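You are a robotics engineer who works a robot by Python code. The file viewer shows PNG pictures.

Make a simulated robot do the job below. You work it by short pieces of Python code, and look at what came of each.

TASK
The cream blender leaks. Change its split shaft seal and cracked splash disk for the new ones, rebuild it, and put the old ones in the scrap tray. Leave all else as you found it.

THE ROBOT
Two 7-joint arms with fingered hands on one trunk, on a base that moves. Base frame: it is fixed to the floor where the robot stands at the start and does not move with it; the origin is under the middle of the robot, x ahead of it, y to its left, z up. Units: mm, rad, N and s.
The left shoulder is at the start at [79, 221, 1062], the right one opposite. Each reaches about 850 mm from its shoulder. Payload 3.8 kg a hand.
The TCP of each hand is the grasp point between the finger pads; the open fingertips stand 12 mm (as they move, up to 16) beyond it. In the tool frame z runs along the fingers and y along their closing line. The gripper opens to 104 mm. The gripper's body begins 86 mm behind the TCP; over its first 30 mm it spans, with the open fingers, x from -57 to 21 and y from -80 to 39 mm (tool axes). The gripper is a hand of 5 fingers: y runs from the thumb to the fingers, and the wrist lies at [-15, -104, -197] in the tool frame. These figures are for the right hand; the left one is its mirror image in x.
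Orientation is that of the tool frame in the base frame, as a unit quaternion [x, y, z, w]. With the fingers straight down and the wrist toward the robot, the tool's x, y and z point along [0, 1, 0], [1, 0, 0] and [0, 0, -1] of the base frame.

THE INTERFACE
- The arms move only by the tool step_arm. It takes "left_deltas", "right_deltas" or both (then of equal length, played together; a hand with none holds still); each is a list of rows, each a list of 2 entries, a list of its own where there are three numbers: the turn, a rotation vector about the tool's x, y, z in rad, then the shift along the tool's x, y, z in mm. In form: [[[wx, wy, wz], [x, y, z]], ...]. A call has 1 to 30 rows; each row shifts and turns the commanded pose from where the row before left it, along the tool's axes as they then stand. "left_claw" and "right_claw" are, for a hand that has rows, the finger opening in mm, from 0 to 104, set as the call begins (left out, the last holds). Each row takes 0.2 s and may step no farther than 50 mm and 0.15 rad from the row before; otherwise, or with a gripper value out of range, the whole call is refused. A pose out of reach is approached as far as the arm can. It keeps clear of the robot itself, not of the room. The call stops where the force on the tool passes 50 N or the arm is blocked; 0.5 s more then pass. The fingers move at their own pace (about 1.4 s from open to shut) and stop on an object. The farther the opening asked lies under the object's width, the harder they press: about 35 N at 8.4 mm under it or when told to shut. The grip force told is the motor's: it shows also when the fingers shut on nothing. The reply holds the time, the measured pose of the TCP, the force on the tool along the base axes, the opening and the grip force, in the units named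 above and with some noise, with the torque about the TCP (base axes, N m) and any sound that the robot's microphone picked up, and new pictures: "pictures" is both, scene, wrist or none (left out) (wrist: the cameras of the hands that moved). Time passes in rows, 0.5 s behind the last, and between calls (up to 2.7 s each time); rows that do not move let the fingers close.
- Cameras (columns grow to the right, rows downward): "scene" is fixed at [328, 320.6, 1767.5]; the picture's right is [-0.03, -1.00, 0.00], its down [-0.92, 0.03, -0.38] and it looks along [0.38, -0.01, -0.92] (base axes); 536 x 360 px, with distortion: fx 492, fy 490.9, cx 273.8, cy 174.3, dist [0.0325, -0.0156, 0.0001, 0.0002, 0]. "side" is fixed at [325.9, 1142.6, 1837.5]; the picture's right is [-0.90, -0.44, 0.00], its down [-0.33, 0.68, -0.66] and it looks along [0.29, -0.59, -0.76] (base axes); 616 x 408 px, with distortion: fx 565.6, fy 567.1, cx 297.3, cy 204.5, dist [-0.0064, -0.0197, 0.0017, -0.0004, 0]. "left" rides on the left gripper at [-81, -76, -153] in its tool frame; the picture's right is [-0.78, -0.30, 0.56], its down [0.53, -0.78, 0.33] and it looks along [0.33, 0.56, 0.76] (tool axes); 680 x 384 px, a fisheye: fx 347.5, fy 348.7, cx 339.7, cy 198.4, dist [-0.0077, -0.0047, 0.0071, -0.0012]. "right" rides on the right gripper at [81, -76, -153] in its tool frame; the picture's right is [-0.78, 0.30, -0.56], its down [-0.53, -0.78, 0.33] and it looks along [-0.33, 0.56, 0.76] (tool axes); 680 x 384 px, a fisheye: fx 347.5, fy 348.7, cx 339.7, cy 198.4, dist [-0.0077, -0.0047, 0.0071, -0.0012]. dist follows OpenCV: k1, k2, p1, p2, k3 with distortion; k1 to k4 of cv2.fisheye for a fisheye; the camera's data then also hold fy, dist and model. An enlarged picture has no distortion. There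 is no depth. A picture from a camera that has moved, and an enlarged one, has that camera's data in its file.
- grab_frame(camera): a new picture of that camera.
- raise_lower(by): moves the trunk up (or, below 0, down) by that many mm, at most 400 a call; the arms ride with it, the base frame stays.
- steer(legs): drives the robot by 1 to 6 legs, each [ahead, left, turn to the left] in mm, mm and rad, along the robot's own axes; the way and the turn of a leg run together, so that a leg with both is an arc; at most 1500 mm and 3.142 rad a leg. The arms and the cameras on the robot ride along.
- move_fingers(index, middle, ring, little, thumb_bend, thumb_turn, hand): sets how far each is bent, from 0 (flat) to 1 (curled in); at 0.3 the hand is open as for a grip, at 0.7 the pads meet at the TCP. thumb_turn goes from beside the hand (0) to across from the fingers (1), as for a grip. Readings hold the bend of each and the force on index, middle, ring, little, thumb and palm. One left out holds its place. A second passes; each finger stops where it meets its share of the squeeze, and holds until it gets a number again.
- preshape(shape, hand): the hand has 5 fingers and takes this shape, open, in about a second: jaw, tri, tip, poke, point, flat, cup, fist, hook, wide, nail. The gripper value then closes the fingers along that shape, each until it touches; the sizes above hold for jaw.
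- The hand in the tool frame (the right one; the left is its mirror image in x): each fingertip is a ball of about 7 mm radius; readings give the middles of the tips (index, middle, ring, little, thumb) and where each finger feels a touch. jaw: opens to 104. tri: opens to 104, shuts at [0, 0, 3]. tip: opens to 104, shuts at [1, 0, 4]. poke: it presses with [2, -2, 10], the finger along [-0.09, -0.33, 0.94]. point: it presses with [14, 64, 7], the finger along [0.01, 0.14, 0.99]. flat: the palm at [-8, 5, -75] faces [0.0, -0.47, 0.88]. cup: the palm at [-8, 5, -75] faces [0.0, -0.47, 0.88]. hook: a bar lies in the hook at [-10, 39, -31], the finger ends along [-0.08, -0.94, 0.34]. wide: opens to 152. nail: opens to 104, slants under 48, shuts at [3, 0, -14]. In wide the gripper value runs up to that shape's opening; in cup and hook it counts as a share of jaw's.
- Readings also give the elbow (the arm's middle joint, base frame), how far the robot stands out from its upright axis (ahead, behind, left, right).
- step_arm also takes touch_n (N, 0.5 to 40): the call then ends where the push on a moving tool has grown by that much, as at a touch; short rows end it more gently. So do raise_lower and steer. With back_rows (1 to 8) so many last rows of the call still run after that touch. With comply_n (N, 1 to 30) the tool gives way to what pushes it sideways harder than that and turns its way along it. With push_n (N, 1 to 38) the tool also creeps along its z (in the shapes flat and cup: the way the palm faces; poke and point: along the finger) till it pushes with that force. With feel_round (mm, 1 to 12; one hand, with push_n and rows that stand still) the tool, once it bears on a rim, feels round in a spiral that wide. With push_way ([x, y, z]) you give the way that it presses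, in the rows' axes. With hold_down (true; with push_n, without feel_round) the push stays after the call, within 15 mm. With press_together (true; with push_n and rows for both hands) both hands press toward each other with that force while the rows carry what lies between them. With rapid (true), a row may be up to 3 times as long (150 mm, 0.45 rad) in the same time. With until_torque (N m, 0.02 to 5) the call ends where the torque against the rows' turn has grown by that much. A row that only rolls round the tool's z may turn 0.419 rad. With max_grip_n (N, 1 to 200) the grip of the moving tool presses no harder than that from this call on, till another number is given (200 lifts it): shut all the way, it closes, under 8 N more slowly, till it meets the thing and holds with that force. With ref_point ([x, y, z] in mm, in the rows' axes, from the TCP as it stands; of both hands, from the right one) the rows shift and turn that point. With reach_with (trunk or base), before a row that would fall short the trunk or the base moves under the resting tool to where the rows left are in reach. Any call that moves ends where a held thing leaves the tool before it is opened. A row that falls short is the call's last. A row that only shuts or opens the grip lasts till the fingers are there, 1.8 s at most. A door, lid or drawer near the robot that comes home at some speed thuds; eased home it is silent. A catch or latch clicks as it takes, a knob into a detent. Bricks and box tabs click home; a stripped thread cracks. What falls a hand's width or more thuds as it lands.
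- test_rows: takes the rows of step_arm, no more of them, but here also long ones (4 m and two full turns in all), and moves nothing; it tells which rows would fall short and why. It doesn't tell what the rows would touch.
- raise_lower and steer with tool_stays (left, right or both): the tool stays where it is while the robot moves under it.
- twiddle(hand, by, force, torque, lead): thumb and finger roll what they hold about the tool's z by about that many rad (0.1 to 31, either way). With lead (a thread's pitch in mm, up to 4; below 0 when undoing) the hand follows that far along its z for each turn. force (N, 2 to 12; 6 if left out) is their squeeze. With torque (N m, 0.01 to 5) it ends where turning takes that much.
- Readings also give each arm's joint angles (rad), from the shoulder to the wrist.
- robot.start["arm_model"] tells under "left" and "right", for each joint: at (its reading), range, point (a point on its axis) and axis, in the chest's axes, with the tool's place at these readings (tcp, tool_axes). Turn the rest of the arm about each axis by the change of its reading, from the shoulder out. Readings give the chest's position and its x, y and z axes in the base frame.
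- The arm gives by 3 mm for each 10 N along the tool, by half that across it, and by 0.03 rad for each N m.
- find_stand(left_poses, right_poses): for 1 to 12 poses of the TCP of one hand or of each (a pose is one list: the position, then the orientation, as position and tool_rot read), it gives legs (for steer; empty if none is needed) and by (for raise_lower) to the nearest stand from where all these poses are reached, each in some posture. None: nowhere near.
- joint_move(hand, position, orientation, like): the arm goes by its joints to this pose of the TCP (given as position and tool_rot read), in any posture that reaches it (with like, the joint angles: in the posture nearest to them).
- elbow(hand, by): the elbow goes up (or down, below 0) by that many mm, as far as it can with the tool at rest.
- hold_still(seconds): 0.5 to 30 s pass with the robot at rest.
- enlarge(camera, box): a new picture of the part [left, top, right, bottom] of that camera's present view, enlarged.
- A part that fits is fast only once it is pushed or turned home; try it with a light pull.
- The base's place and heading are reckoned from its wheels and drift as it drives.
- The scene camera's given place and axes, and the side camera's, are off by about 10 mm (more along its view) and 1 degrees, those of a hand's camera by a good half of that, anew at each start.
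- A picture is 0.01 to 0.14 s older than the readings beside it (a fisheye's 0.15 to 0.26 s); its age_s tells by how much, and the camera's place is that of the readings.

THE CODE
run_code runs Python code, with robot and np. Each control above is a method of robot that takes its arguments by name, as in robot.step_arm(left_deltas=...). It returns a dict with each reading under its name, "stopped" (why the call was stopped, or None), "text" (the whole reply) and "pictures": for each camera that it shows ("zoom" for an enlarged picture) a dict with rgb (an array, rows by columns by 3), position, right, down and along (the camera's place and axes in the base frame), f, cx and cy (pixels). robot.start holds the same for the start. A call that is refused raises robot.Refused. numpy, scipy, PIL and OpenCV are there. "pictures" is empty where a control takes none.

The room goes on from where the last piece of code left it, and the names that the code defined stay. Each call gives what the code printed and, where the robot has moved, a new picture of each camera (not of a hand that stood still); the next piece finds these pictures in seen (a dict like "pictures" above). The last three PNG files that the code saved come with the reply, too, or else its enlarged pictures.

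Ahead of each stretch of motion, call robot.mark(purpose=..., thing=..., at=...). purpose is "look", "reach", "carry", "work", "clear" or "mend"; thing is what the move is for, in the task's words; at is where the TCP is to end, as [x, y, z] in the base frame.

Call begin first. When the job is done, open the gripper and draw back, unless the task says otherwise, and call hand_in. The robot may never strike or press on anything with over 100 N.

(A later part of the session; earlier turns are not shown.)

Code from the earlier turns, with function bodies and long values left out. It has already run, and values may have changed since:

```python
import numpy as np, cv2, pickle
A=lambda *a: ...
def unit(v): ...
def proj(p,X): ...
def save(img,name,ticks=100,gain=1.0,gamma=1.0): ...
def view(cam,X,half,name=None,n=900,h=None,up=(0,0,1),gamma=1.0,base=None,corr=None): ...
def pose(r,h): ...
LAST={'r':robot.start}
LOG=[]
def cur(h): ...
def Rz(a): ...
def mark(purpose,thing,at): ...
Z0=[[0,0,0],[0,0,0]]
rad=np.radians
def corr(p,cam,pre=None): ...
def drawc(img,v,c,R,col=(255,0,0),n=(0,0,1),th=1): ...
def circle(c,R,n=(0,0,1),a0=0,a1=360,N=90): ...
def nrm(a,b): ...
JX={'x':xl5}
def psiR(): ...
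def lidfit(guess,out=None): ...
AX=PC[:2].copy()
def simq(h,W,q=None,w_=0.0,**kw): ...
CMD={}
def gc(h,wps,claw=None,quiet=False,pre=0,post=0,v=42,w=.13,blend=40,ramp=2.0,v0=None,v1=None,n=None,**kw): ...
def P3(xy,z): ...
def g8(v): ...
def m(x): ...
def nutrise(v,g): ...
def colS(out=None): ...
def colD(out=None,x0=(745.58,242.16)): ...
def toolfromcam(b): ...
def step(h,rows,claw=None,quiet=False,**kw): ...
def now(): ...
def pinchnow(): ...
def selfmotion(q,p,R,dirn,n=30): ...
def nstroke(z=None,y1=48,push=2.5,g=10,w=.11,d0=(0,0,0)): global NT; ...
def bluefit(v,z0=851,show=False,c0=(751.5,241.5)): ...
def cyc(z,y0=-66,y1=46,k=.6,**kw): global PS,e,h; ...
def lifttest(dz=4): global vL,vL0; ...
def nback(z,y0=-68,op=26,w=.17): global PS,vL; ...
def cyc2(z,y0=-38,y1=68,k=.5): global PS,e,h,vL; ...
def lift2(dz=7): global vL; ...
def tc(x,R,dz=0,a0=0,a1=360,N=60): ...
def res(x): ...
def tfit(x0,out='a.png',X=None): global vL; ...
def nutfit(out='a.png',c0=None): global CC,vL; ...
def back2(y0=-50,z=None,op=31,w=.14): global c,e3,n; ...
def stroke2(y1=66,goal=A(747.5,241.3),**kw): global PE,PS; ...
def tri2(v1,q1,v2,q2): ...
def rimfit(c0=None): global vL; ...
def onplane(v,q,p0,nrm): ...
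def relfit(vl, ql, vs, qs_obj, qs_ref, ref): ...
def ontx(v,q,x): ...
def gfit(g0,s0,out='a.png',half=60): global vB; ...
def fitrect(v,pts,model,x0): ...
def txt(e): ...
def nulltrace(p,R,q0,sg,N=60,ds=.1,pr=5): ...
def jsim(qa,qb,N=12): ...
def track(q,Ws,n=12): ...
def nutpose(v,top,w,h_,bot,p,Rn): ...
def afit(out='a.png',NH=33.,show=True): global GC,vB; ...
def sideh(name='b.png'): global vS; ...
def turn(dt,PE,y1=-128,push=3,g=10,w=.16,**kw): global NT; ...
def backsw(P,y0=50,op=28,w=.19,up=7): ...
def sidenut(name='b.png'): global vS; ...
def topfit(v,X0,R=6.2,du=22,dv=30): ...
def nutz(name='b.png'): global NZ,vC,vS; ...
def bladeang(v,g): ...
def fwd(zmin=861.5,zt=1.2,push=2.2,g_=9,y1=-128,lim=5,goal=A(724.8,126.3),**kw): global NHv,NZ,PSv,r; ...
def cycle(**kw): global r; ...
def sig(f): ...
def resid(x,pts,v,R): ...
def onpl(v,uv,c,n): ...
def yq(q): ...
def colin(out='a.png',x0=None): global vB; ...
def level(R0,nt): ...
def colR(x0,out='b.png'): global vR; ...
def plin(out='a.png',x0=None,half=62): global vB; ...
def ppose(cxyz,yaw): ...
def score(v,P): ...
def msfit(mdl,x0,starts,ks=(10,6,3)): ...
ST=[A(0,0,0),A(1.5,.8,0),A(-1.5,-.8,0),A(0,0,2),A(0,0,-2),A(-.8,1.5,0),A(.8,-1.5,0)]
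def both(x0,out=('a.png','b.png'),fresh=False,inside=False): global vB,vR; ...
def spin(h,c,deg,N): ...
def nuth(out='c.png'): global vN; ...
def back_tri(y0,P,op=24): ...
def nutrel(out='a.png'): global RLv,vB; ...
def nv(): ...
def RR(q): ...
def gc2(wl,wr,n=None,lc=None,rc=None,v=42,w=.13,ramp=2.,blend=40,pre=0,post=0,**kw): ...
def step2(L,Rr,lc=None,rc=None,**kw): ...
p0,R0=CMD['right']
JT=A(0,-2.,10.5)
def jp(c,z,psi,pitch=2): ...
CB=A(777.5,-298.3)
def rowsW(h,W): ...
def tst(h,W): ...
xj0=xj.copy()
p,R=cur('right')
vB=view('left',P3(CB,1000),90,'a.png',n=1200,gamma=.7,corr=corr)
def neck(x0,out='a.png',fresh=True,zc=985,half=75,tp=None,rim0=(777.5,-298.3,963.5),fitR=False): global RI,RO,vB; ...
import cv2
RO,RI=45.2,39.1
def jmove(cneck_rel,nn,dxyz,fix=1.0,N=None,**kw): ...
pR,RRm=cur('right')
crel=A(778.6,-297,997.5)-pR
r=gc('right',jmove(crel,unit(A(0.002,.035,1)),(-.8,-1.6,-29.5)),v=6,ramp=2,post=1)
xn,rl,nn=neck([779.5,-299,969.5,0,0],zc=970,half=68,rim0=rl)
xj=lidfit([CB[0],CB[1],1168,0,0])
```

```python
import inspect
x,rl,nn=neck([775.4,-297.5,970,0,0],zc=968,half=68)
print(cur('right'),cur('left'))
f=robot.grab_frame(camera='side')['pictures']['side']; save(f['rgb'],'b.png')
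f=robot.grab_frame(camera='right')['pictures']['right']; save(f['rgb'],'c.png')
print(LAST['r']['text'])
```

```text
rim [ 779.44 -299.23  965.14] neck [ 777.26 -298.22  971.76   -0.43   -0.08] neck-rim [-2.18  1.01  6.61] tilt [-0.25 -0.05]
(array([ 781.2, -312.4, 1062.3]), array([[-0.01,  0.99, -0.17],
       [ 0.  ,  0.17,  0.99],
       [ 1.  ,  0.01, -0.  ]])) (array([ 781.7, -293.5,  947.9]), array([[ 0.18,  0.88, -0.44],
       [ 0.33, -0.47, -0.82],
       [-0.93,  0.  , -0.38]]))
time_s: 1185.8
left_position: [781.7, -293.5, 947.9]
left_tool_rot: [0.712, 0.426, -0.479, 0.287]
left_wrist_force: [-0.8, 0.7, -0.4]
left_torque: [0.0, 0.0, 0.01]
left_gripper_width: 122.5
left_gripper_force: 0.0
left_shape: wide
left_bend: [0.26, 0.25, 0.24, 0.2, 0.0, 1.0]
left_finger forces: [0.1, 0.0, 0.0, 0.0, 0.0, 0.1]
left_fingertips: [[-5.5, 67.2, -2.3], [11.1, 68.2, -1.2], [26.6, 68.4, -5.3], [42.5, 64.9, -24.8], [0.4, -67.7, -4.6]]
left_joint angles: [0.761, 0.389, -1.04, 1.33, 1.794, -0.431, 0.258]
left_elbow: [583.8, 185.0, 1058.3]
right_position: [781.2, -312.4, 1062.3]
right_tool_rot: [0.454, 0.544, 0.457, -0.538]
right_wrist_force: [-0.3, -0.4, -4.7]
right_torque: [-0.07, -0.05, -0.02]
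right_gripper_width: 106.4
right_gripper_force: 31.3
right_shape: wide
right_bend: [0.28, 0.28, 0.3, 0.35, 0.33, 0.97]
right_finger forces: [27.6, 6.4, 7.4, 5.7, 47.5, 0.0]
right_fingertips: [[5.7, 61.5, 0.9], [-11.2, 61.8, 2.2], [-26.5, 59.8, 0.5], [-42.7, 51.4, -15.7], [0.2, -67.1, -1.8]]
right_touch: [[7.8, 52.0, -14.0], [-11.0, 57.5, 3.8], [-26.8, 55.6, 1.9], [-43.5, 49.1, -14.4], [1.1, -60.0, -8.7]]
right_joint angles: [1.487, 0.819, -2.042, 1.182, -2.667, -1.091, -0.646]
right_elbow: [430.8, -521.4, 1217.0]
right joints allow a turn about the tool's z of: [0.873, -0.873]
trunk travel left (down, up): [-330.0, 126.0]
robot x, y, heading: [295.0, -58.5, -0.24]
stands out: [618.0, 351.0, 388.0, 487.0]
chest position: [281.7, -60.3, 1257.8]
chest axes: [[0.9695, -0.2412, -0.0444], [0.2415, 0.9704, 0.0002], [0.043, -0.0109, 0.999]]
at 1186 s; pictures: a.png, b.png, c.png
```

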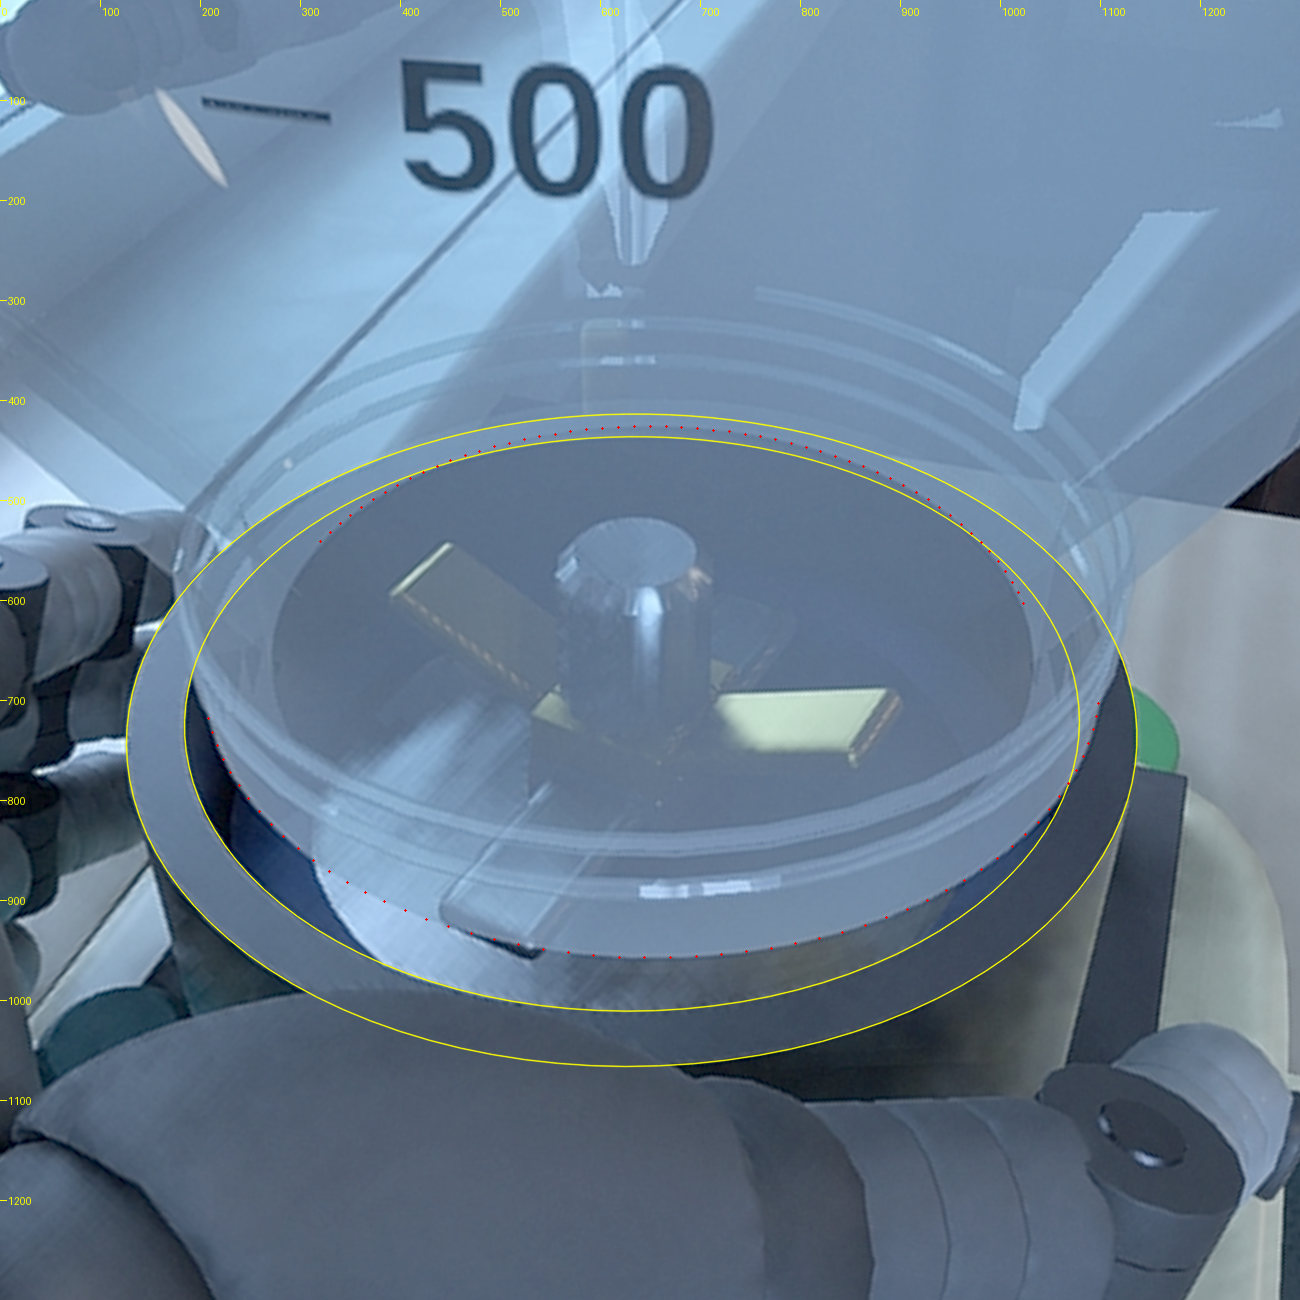

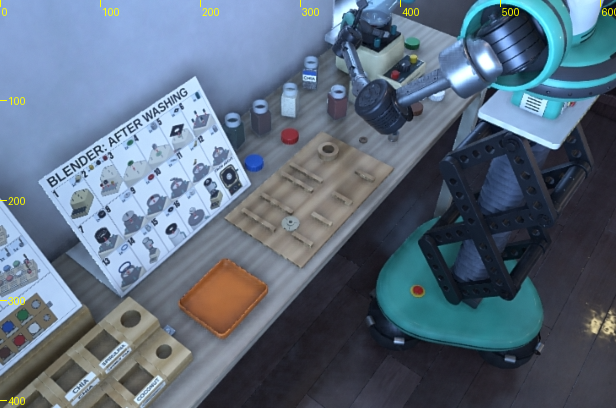

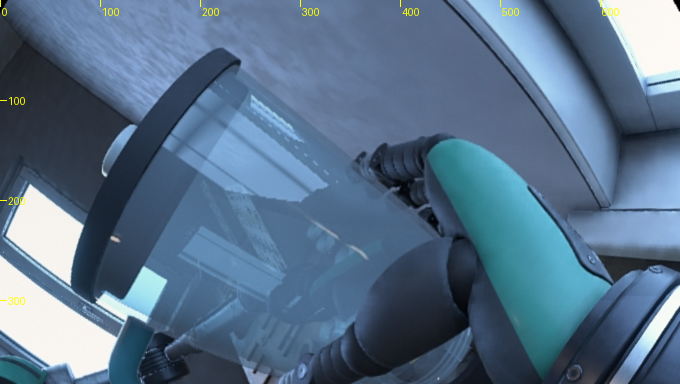

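```python
p0,R0=CMD['right']
mark('carry','blender jar',[782.5,-313.9,1047])
r=gc('right',[(p0+A(2.1,-0.8,-1.5),R0),(p0+A(2.1,-0.8,-5.2),R0)],n=4,blend=1,post=1,touch_n=3)
x,rl,nn=neck([779.4,-299,966.5,0,0],zc=968,half=68,rim0=rl)
print(cur('right')[0])
```

```text
R t1187 p [ 783.  -313.8 1056.6] yaw 9.8 z [-0.17, 0.985, -0.004] F [0.5, -0.1, -6.2] T [-0.06, -0.07, -0.01] w 106.3 g 31.9 ff [28.1, 6.0, 7.7, 4.0, 46.4, 0.0]
rim [ 779.53 -299.22  965.24] neck [ 779.68 -298.9   964.88   -0.48    0.34] neck-rim [ 0.16  0.32 -0.37] tilt [-0.27  0.19]
[ 783.  -313.8 1056.6]
at 1187 s; pictures: scene, right, side, a.png
```

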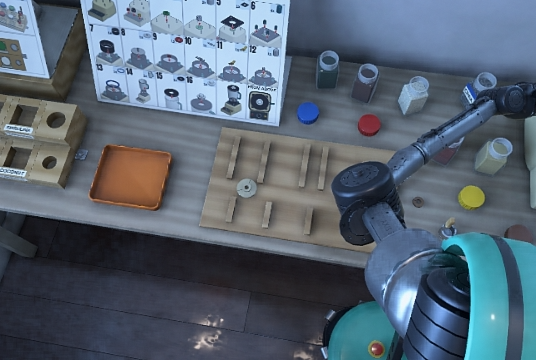

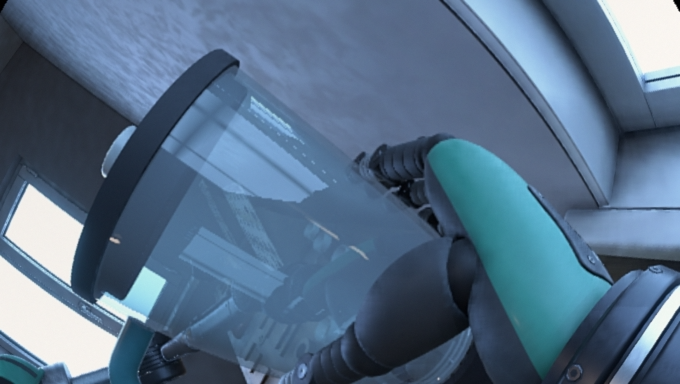

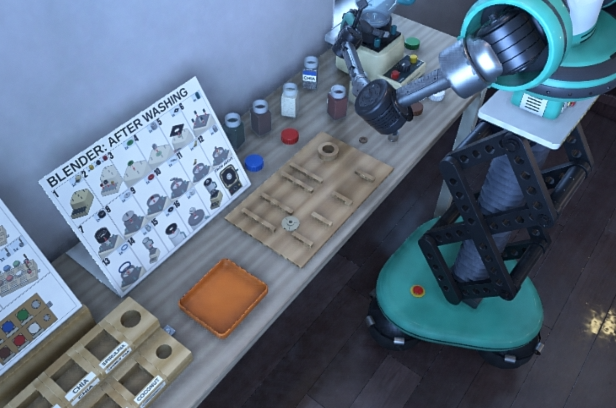

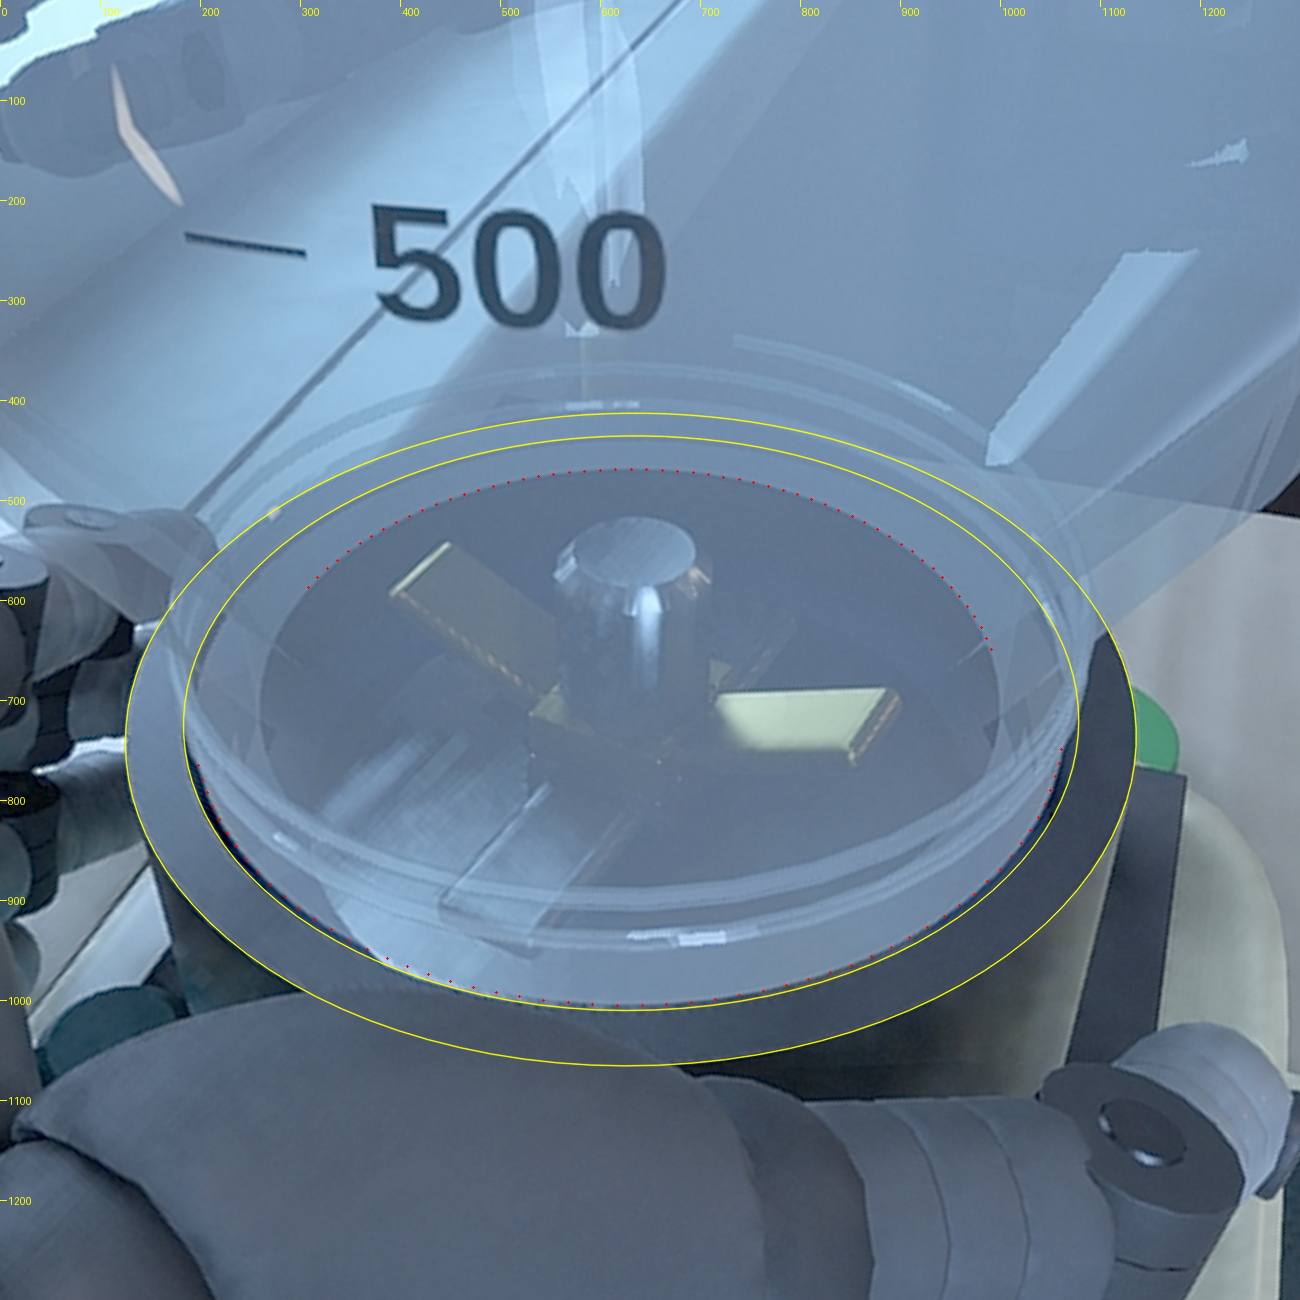

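```python
p0,R0=CMD['right']
W=[(p0+A(0,0,-1.3*k),R0) for k in range(1,12)]
r=step('right',rowsW('right',W),touch_n=4)
print(r['stopped'], r['text'][:600])
vB=view('left',P3(CB,968),68,'a.png',n=1300,gamma=.7,corr=corr)
lf=lidfit([779,-299,1155,0,0])
```

```text
R t1190 p [ 783.4 -314.7 1045.9] yaw 9.7 z [-0.168, 0.986, -0.002] F [1.5, 0.1, -3.1] T [0.01, -0.02, -0.08] w 107.0 g 31.9 ff [30.4, 6.6, 7.6, 0.0, 44.5, 0.0]
   stopped: stopped in row 11 (right hand): the force on the tool changed by as much as was asked; the commanded pose now lies on the row's line, as far along as the tool got []
stopped in row 11 (right hand): the force on the tool changed by as much as was asked; the commanded pose now lies on the row's line, as far along as the tool got time_s: 1189.7
left_position: [781.6, -293.3, 947.9]
left_tool_rot: [0.712, 0.426, -0.479, 0.287]
left_wrist_force: [0.4, 0.2, 0.1]
left_torque: [-0.01, 0.0, 0.0]
left_gripper_width: 122.5
left_gripper_force: 0.0
left_shape: wide
left_bend: [0.26, 0.25, 0.24, 0.2, 0.0, 1.0]
left_finger forces: [0.0, 0.1, 0.0, 0.0, 0.1, 0.1]
left_fingertips: [[-5.5, 67.2, -2.3], [11.1, 68.2, -1.2], [26.6, 68.4, -5.3], [42.5, 64.9, -24.8], [0.4, -67.7, -4.6]]
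left_joint angles: [0.761, 0.389, -1.04, 1.33, 1.794, -0.431, 0.258]
left_elbow: [583.8, 185.0, 1058.3]
right_position: [783.4, -314.7, 1045.9]
right_tool_
lid [ 778.23 -300.64 1154.32] tilt [0.14 0.58] foot [ 777.76 -302.52  968.33] inl 0.54 in tool [-3.18 13.69]
at 1190 s; pictures: scene, right, side, a.png
```

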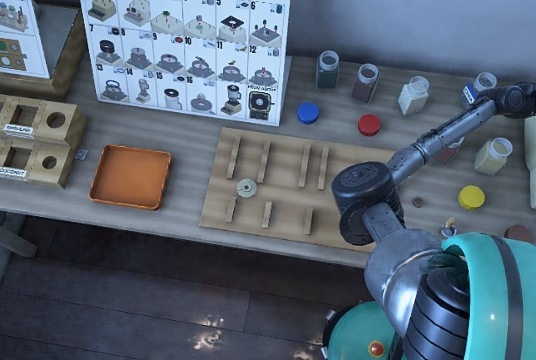

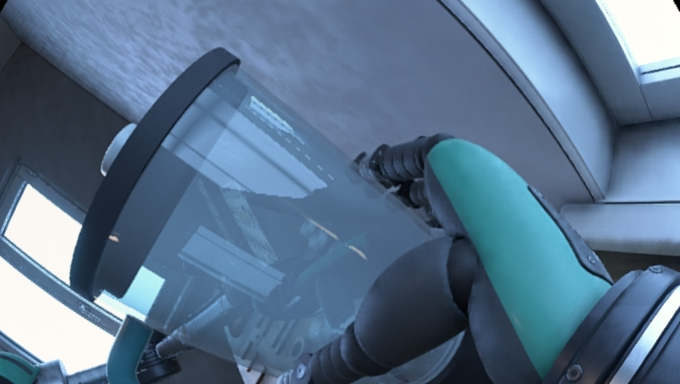

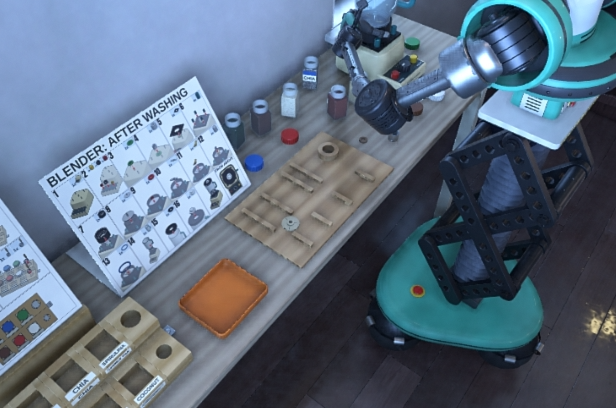

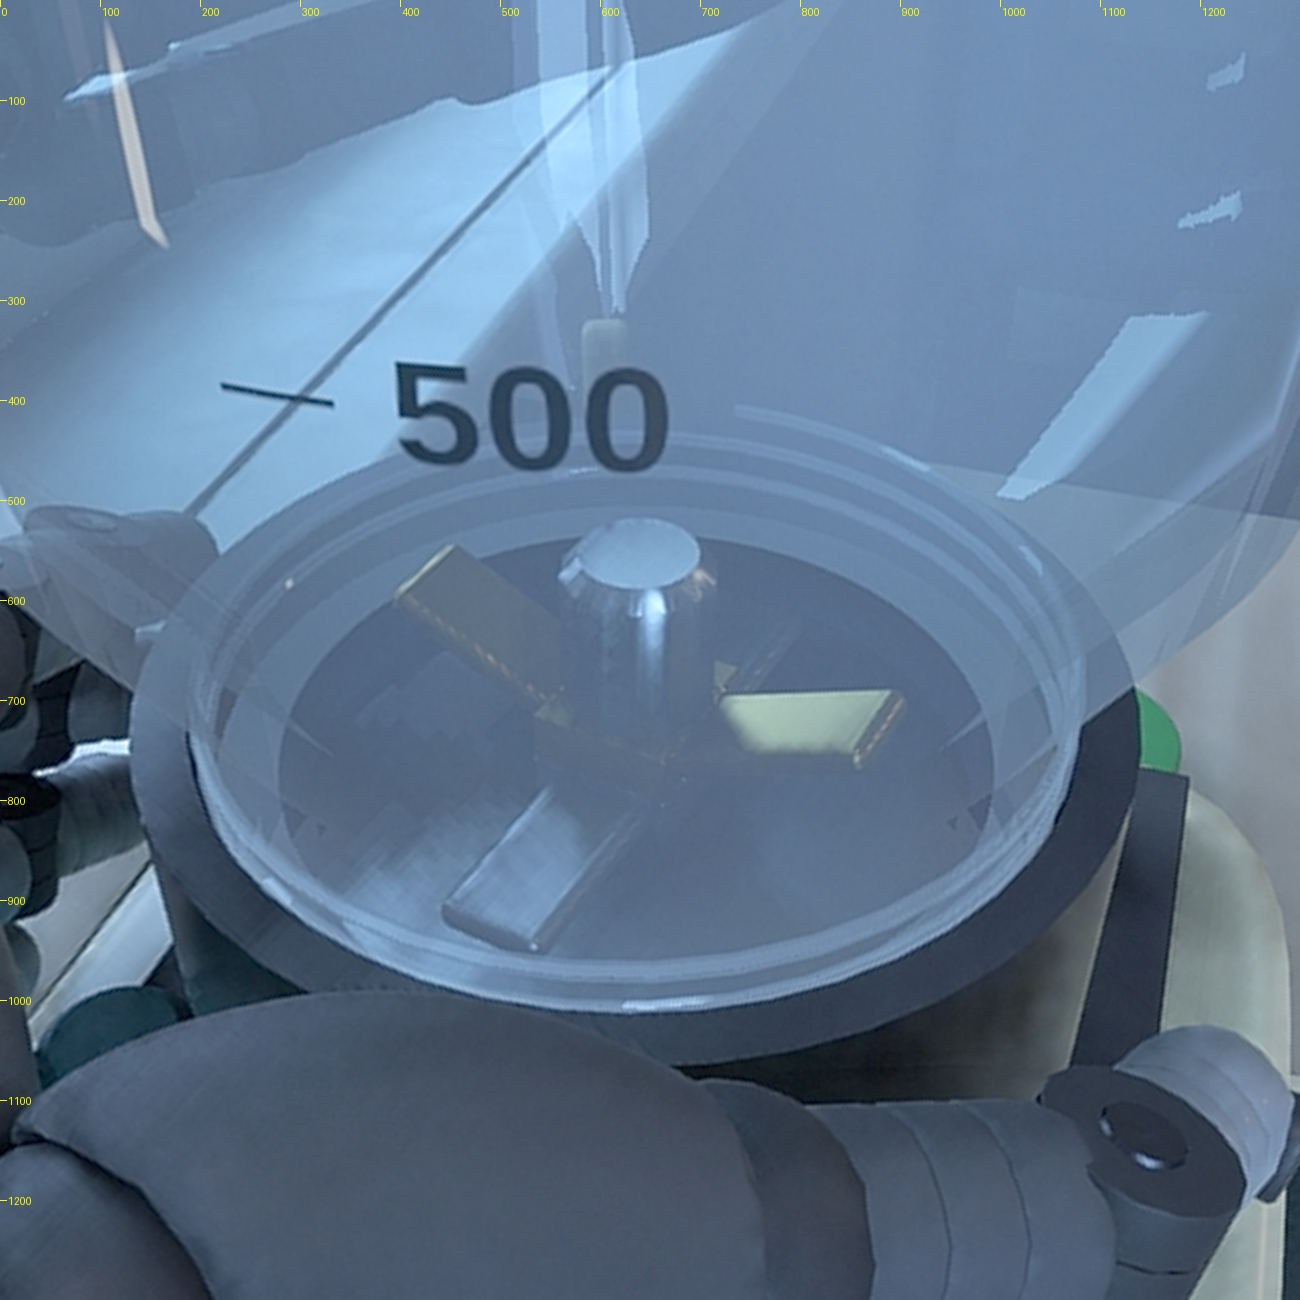

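```python
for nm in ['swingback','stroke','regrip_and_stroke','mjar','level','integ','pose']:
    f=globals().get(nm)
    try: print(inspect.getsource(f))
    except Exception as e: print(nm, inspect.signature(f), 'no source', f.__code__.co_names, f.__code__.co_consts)
print(JX,AX,JT)
print(CMD, cur('right'))
print(len(LOG)); print(type(LOG[-1]))
```

```text
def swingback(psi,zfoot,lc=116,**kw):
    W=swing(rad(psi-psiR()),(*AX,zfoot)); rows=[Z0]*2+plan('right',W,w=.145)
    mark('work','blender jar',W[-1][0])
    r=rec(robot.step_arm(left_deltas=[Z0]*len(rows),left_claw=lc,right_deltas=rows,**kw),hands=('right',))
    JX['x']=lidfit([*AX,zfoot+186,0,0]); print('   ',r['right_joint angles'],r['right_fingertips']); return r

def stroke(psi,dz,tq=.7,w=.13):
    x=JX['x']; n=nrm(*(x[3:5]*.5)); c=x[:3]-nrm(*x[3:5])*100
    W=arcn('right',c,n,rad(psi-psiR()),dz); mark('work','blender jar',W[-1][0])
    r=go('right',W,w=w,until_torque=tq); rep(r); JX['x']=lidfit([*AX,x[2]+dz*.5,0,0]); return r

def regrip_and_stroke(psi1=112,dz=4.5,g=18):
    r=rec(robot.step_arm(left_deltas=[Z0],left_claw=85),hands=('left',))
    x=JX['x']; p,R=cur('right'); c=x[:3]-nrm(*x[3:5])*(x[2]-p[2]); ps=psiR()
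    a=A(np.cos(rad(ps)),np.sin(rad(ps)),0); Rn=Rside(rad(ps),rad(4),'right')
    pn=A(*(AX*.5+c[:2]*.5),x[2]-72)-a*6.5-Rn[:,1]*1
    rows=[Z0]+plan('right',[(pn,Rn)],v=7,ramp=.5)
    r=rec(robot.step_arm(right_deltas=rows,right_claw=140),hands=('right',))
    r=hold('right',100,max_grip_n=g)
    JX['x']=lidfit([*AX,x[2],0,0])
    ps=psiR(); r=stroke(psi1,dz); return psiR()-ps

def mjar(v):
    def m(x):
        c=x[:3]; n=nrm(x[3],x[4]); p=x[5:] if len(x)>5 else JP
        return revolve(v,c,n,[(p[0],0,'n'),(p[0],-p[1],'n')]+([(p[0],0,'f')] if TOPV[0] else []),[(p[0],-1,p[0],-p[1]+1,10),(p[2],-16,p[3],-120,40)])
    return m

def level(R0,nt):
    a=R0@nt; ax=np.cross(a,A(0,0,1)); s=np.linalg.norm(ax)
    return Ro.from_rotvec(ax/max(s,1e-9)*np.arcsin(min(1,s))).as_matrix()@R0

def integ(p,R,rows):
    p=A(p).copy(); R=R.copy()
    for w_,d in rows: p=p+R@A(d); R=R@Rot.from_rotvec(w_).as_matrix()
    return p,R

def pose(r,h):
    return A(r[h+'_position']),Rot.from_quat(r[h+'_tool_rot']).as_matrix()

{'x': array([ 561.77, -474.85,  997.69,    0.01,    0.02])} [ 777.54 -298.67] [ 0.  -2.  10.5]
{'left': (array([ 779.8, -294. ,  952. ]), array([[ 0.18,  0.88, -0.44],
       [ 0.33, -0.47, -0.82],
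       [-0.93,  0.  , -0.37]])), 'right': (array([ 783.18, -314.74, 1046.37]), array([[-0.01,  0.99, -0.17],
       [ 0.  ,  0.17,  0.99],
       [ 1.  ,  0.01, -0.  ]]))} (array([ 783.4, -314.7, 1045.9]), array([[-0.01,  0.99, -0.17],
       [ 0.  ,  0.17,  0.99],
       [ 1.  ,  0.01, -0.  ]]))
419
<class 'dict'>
at 1190 s; pictures: none, as the robot has not moved
```

```python
for i,r in enumerate(LOG):
    if 'right_position' not in r: continue
    p,R=pose(r,'right')
    if np.hypot(p[0]-778,p[1]+299)<40 and p[2]<1110 and abs(R[2,2])<.3 and r['right_gripper_force']>5:
        ps=np.degrees(np.arctan2(R[1,2],R[0,2])); ax=R.T@(P3(AX,p[2])-p)
        print(i,r['time_s'],p,'psi %.1f'%ps,'AX in tool',ax[1:],'F',r['right_wrist_force'],'T',r['right_torque'],'g',r['right_gripper_force'],'w',r['right_gripper_width'],'Lg',r['left_gripper_force'],(r['stopped'] or '')[:40])
```

```text
6 16.6 [ 775.2 -297.8 1077.1] psi -18.0 AX in tool [0.1  2.47] F [-2.6, 0.5, 0.8] T [-0.05, 0.04, -0.02] g 5.6 w 138.7 Lg 0.0 
8 18.1 [ 774.7 -298.8 1081.4] psi -18.1 AX in tool [-1.02  2.64] F [-4.4, -0.6, 8.5] T [0.35, -0.01, 0.0] g 35.8 w 127.1 Lg 0.1 
9 19.9 [ 779.4 -297.3 1089.2] psi -17.7 AX in tool [ 1.87 -1.34] F [1.7, 1.1, -10.0] T [0.45, -0.36, -0.03] g 38.8 w 126.9 Lg 0.1 
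10 21.3 [ 774.9 -298.1 1081.3] psi -17.8 AX in tool [-0.28  2.66] F [-2.6, 0.7, 7.7] T [0.46, -0.09, 0.11] g 34.9 w 126.9 Lg 0.0 
11 22.9 [ 775.2 -298.3 1081.3] psi -17.7 AX in tool [-0.37  2.32] F [-3.7, 0.1, 6.5] T [0.45, -0.09, 0.1] g 35.5 w 126.9 Lg 0.1 
12 27.5 [ 775.3 -298.5 1081.2] psi -17.6 AX in tool [-0.53  2.17] F [-3.8, -0.2, 7.0] T [0.45, -0.1, 0.12] g 33.8 w 126.9 Lg 0.0 
13 28.5 [ 775.2 -298.5 1081.1] psi -17.9 AX in tool [-0.57  2.26] F [-3.1, -0.5, 6.2] T [0.46, -0.09, 0.09] g 34.2 w 126.9 Lg 0.0 
14 31.1 [ 774.2 -300.4 1084. ] psi -17.8 AX in tool [-2.68  2.63] F [-1.7, 0.5, 0.8] T [0.29, -0.15, 0.03] g 35.3 w 126.8 Lg 0.0 stopped in row 9 (left hand): the force 
15 33.2 [ 774.3 -300.6 1084.1] psi -17.9 AX in tool [-2.85  2.47] F [-0.8, -0.7, 0.8] T [0.23, -0.06, -0.09] g 34.9 w 126.8 Lg 0.1 stopped in row 7 (left hand): the force 
16 35.0 [ 772.9 -298.3 1083.5] psi -17.8 AX in tool [-1.09  4.49] F [-2.2, -3.5, -1.2] T [0.21, -0.22, 0.02] g 35.9 w 126.8 Lg 0.1 
17 37.2 [ 778.4 -299.6 1086.8] psi -17.9 AX in tool [-0.62 -1.09] F [1.2, 1.1, -8.9] T [0.2, -0.23, -0.08] g 36.8 w 126.4 Lg 0.0 stopped in row 7 (right hand): the force
18 39.3 [ 767.8 -299.9 1087.2] psi -17.5 AX in tool [-4.15  8.88] F [2.4, -0.6, -6.6] T [0.12, -0.3, 0.04] g 35.5 w 126.4 Lg 0.1 
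19 41.2 [ 768.1 -299.9 1084.1] psi -17.5 AX in tool [-4.06  8.6 ] F [2.9, -0.7, -4.3] T [0.15, -0.25, 0.01] g 33.9 w 126.4 Lg 0.1 
20 42.7 [ 768.  -299.5 1084.2] psi -17.5 AX in tool [-3.71  8.82] F [3.6, -1.9, -4.4] T [0.15, -0.28, 0.02] g 33.5 w 126.4 Lg 0.0 
21 46.5 [ 768.  -299.9 1084. ] psi -17.5 AX in tool [-4.09  8.69] F [2.5, -0.1, -4.4] T [0.14, -0.26, 0.04] g 33.8 w 126.4 Lg 0.0 
22 47.4 [ 768.1 -299.9 1084. ] psi -17.5 AX in tool [-4.06  8.6 ] F [2.3, 0.8, -4.2] T [0.15, -0.23, 0.0] g 33.7 w 126.4 Lg 0.0 
23 49.5 [ 767.7 -301.1 1095.6] psi -17.5 AX in tool [-5.33  8.62] F [1.8, 1.0, -9.8] T [0.25, -0.33, 0.03] g 34.7 w 126.3 Lg 0.1 
24 51.0 [ 767.7 -301.  1095.6] psi -17.5 AX in tool [-5.23  8.65] F [2.7, 0.5, -7.0] T [0.29, -0.34, 0.01] g 34.4 w 126.3 Lg 0.0 
25 52.4 [ 768.1 -301.4 1095.7] psi -17.7 AX in tool [-5.52  8.13] F [3.4, -1.3, -7.4] T [0.15, -0.29, -0.07] g 33.3 w 126.2 Lg 35.0 
27 56.6 [ 767.4 -298.9 1106.6] psi -17.7 AX in tool [-3.35  9.56] F [5.3, -0.2, 7.8] T [-0.53, 0.24, 0.07] g 31.7 w 125.5 Lg 35.1 
28 59.3 [ 767.9 -302.5 1099.6] psi -17.7 AX in tool [-6.61  8.  ] F [4.3, -3.6, -8.3] T [-0.3, -0.25, 0.07] g 33.7 w 125.2 Lg 34.8 
29 61.8 [ 768.5 -305.6 1100.8] psi 2.1 AX in tool [-6.63  9.27] F [7.0, -1.9, -7.6] T [-0.16, -0.33, -0.14] g 30.7 w 125.1 Lg 35.2 
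30 62.9 [ 767.6 -306.5 1102.9] psi 2.2 AX in tool [-7.5 10.2] F [7.2, -2.8, -13.0] T [-0.18, -0.38, -0.15] g 32.0 w 125.2 Lg 34.3 
39 86.6 [ 785.8 -318.1 1106.8] psi 100.9 AX in tool [-4.17 20.62] F [0.5, 0.1, -5.0] T [-0.07, 0.02, 0.0] g 25.0 w 117.0 Lg 35.2 
40 88.8 [ 784.9 -318.  1095.3] psi 101.0 AX in tool [-3.32 20.36] F [0.0, -1.2, -1.1] T [-0.04, -0.1, 0.05] g 25.3 w 116.9 Lg 34.3 stopped in row 7 (right hand): the force
42 95.5 [ 770.4 -295.9 1079.1] psi -6.9 AX in tool [1.89 7.4 ] F [-1.9, -3.6, 1.5] T [-0.27, 0.02, -0.12] g 21.9 w 125.3 Lg 34.5 
43 99.7 [ 781.1 -311.2 1084.1] psi 100.5 AX in tool [-1.23 12.93] F [0.8, -1.6, -4.0] T [0.0, -0.06, -0.08] g 22.2 w 119.8 Lg 33.9 
44 100.9 [ 780.4 -312.4 1083.2] psi 100.5 AX in tool [-0.32 13.98] F [-1.3, -0.2, -7.5] T [0.01, 0.06, -0.04] g 22.3 w 119.7 Lg 33.4 stopped in row 4 (right hand): the force
45 101.6 [ 780.7 -312.5 1083.3] psi 100.4 AX in tool [-0.63 14.13] F [0.3, 0.4, -6.7] T [0.11, -0.06, -0.05] g 30.0 w 115.9 Lg 33.5 
46 106.5 [ 761.1 -296.3 1085.9] psi -0.1 AX in tool [ 2.34 16.42] F [0.7, -1.6, -6.8] T [-0.21, 0.14, 0.03] g 29.7 w 112.8 Lg 0.0 
47 107.6 [ 761.3 -296.7 1086.4] psi -0.1 AX in tool [ 1.94 16.21] F [-0.6, -4.1, -8.8] T [-0.35, 0.09, 0.01] g 30.6 w 112.7 Lg 34.9 
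49 110.6 [ 770.9 -297.  1081.7] psi -0.2 AX in tool [1.64 6.64] F [-2.1, -1.1, 0.6] T [-0.07, 0.0, -0.01] g 6.3 w 130.2 Lg 35.5 
50 114.8 [ 780.8 -312.2 1086.5] psi 112.1 AX in tool [ 2.07 13.75] F [-1.9, 0.8, -4.7] T [0.0, -0.01, -0.08] g 18.0 w 120.3 Lg 34.2 
51 116.2 [ 783.1 -311.4 1088.2] psi 112.1 AX in tool [-0.36 13.87] F [0.6, 0.8, -7.4] T [0.05, -0.07, -0.12] g 17.8 w 119.0 Lg 35.1 stopped in row 4 (right hand): the force
52 121.4 [ 763.8 -299.4 1087.3] psi 0.0 AX in tool [-0.74 13.73] F [1.5, -1.0, -8.5] T [-0.28, 0.08, 0.05] g 18.1 w 118.2 Lg 0.2 
53 122.7 [ 764.2 -299.7 1087.5] psi 0.2 AX in tool [-1.   13.33] F [1.0, -2.8, -7.8] T [-0.34, 0.03, 0.05] g 18.0 w 118.3 Lg 35.3 
55 126.7 [ 768.2 -297.3 1086.7] psi -0.2 AX in tool [1.34 9.33] F [-1.6, -2.6, 1.6] T [-0.18, -0.05, -0.15] g 18.0 w 118.1 Lg 35.1 
56 130.9 [ 787.4 -315.7 1092.4] psi 112.6 AX in tool [-2.6  19.49] F [-1.1, 0.5, -3.7] T [-0.01, 0.12, -0.01] g 18.2 w 115.6 Lg 35.4 
57 132.0 [ 786.4 -314.6 1086.9] psi 112.5 AX in tool [-2.12 18.09] F [-1.8, -1.5, -2.0] T [-0.07, 0.13, 0.05] g 17.7 w 115.7 Lg 34.4 
60 137.4 [ 770.7 -305.7 1046.8] psi 67.5 AX in tool [3.64 9.08] F [3.9, -2.5, 0.4] T [-0.05, -0.28, -0.12] g 32.0 w 120.1 Lg 34.8 
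61 138.6 [ 771.5 -304.6 1059.2] psi 67.7 AX in tool [3.35 7.74] F [2.9, -1.0, -6.0] T [-0.13, -0.26, -0.01] g 32.3 w 115.1 Lg 34.9 
415 1183.9 [ 783.8 -308.9 1091.1] psi 99.8 AX in tool [-4.42 11.14] F [-0.6, -0.1, -4.7] T [-0.09, -0.08, 0.02] g 31.6 w 107.0 Lg 0.1 
416 1185.8 [ 781.2 -312.4 1062.3] psi 99.8 AX in tool [-1.26 14.16] F [-0.3, -0.4, -4.7] T [-0.07, -0.05, -0.02] g 31.3 w 106.4 Lg 0.0 
417 1187.1 [ 783.  -313.8 1056.6] psi 99.8 AX in tool [-2.8  15.84] F [0.5, -0.1, -6.2] T [-0.06, -0.07, -0.01] g 31.9 w 106.3 Lg 0.1 
418 1189.7 [ 783.4 -314.7 1045.9] psi 99.7 AX in tool [-3.07 16.79] F [1.5, 0.1, -3.1] T [0.01, -0.02, -0.08] g 31.9 w 107.0 Lg 0.0 stopped in row 11 (right hand): the forc
at 1190 s; pictures: none, as the robot has not moved
```

```python
mark('work','blender collar',cur('left')[0])
r=step('left',[Z0],85,max_grip_n=40)
print(r['right_wrist_force'],r['right_torque'],r['right_position'])
def helix(c,deg,dz,N=None,pre_dz=0,w=.13):
    p,R=CMD['right']; N=N or int(np.ceil(abs(rad(deg))/w*1.25))
    t=np.linspace(0,1,N+1)[1:]; s=t*t*(3-2*t)*.45+.55*t; W=[]
    for i,k in enumerate(s):
        Q=Rz(rad(deg)*k); W.append((P3(A(c)[:2]+(Q@(p-P3(c,p[2])))[:2],p[2]+dz*k+pre_dz*min(1,(i+1)/3)),Q@R))
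    return W
CA_=A(777.7,-300.2)
W=helix(CA_,-8-psiR(),-1.2,pre_dz=-.9); print(len(W),W[-1][0],tst('right',W)[:200])
```

```text
L t1191 p [ 781.1 -293.3  947.8] yaw -28.0 z [-0.433, -0.819, -0.375] F [-0.6, 4.1, 0.0] T [-0.15, -0.12, 0.02] w 97.7 g 34.8 ff [25.0, 9.6, 5.0, 0.1, 41.3, 0.1]
[2.2, -2.9, -1.6] [0.01, -0.01, -0.07] [783.4, -314.5, 1045.9]
19 [ 762.19 -301.02 1044.27] every row is in reach
right fingertips at the last pose, as now bent (base frame): [[755.0, -361.0, 1050.0], [756.0, -361.0, 1033.0], [754.0, -359.0, 1017.0], [735.0, -354.0, 1001.0], [770.0, -233.0,
at 1191 s; pictures: scene, left, side
```

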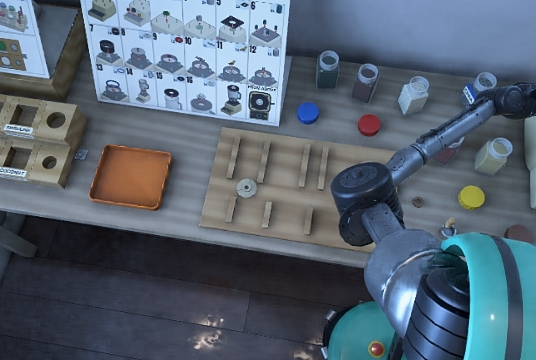

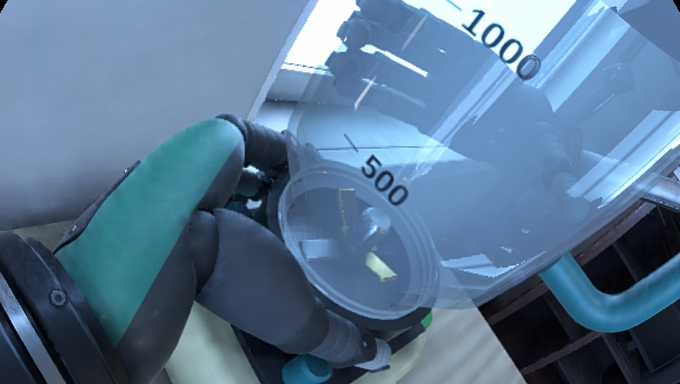

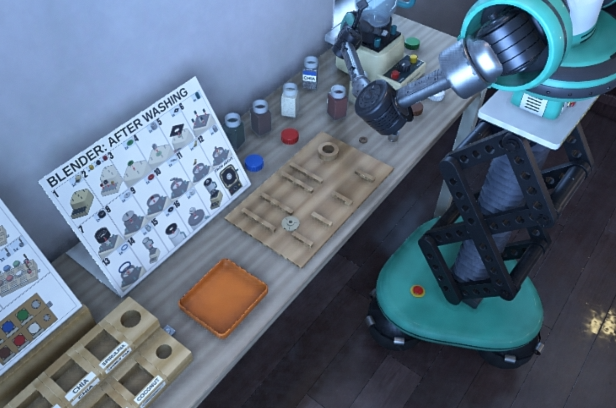

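```python
for i in (29,39,43,46,50,52,56):
    r=LOG[i]; p,R=pose(r,'left'); print(i,p,R[:,2],r['left_gripper_width'],r['left_elbow'],r['left_joint angles'], r['right_joint angles'])
print(cur('left')[0],cur('left')[1][:,2],LAST['r']['left_elbow'],LAST['r']['left_joint angles'])
print(simq('right',[W[5],W[10],W[14],W[-1]])[::3])
```

```text
29 [ 780.2 -292.3  957.8] [-0.43 -0.81 -0.41] 94.5 [548.3, 162.8, 1018.1] [0.581, 0.262, -0.707, 1.393, 1.403, -0.654, 0.356] [2.121, 0.265, -2.51, 2.185, 0.478, -1.737, -2.115]
39 [ 778.2 -294.2  960.9] [-0.44 -0.82 -0.37] 99.7 [547.1, 161.2, 1019.9] [0.578, 0.255, -0.705, 1.391, 1.41, -0.658, 0.405] [1.782, 0.784, -2.349, 1.25, -2.534, -1.108, -0.443]
43 [ 778.8 -293.8  950.6] [-0.43 -0.82 -0.37] 99.2 [544.8, 158.4, 1015.5] [0.565, 0.244, -0.7, 1.363, 1.428, -0.646, 0.358] [1.669, 0.836, -2.19, 1.272, -2.655, -1.037, -0.62]
46 [ 778.9 -294.6  950.1] [-0.43 -0.82 -0.37] 114.5 [548.8, 156.4, 1017.9] [0.565, 0.243, -0.7, 1.361, 1.431, -0.648, 0.354] [1.157, 0.677, -1.682, 2.128, -0.421, -1.901, -3.016]
50 [ 779.8 -295.1  950.7] [-0.43 -0.82 -0.37] 97.7 [546.1, 157.8, 1017.8] [0.564, 0.239, -0.7, 1.358, 1.433, -0.642, 0.347] [1.574, 0.656, -2.149, 0.948, -2.716, -1.353, -0.525]
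52 [ 781.3 -294.   952.6] [-0.43 -0.82 -0.37] 117.5 [540.9, 156.6, 1017.8] [0.565, 0.241, -0.696, 1.36, 1.435, -0.646, 0.349] [1.141, 0.688, -1.663, 2.128, -0.433, -1.883, -3.016]
56 [ 781.7 -293.5  952.1] [-0.43 -0.82 -0.37] 94.8 [543.3, 156.4, 1018.6] [0.565, 0.237, -0.695, 1.353, 1.438, -0.644, 0.339] [1.574, 0.639, -2.136, 0.902, -2.74, -1.372, -0.469]
[ 781.1 -293.3  947.8] [-0.43 -0.82 -0.38] [583.7, 183.6, 1056.7] [0.757, 0.391, -1.037, 1.333, 1.798, -0.429, 0.25]
[[ 1.45  0.78 -2.03  1.13 -2.66 -1.11 -0.66  0.  ]
 [ 1.41  0.98 -1.95  1.45 -2.51 -0.79 -0.87  0.  ]
 [ 1.06  1.16 -1.59  1.82 -1.86 -0.45 -1.65  0.  ]
 [ 0.84  1.13 -1.44  2.05 -0.98 -0.73 -2.62  0.  ]
 [ 0.78  0.94 -1.43  2.11 -0.77 -1.26 -2.93  0.  ]
 [ 0.9   0.66 -1.56  2.   -0.66 -1.8  -3.    1.05]]
at 1191 s; pictures: none, as the robot has not moved
```

```python
def rep2(r):
    print('psi %.1f'%psiR(),'R',r['right_position'],'F',r['right_wrist_force'],'T',r['right_torque'],'| L F',r['left_wrist_force'],'T',r['left_torque'],'Lw',r['left_gripper_width'],'q',r['right_joint angles'],r['stopped'])
W=helix(CA_,-7-psiR(),-1.2,pre_dz=-.9)
mark('work','blender jar',W[-1][0])
r=step('right',rowsW('right',W),until_torque=.5); rep2(r)
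lf=lidfit([778,-299,1153,0,0],'b.png')
vB=view('left',P3(CB,968),80,'a.png',n=1100,gamma=.7,corr=corr)
```

```text
R t1195 p [ 760.6 -300.2 1044.8] yaw -96.9 z [0.993, -0.12, -0.002] F [-2.6, -2.4, -0.2] T [-0.03, 0.0, 0.04] w 106.9 g 32.2 ff [28.1, 5.6, 7.1, 0.1, 40.1, 0.0]
psi -6.9 R [760.6, -300.2, 1044.8] F [-2.6, -2.4, -0.2] T [-0.03, 0.0, 0.04] | L F [1.8, 2.5, -0.2] T [-0.06, 0.02, -0.09] Lw 94.0 q [0.925, 0.574, -1.573, 1.944, -0.632, -1.932, -3.011] None
lid [ 791.11 -302.4  1148.77] tilt [-0.67  2.22] foot [ 793.28 -309.59  962.92] inl 0.45 in tool [ 2.37 32.24]
at 1195 s; pictures: scene, right, left, side, b.png, a.png
```

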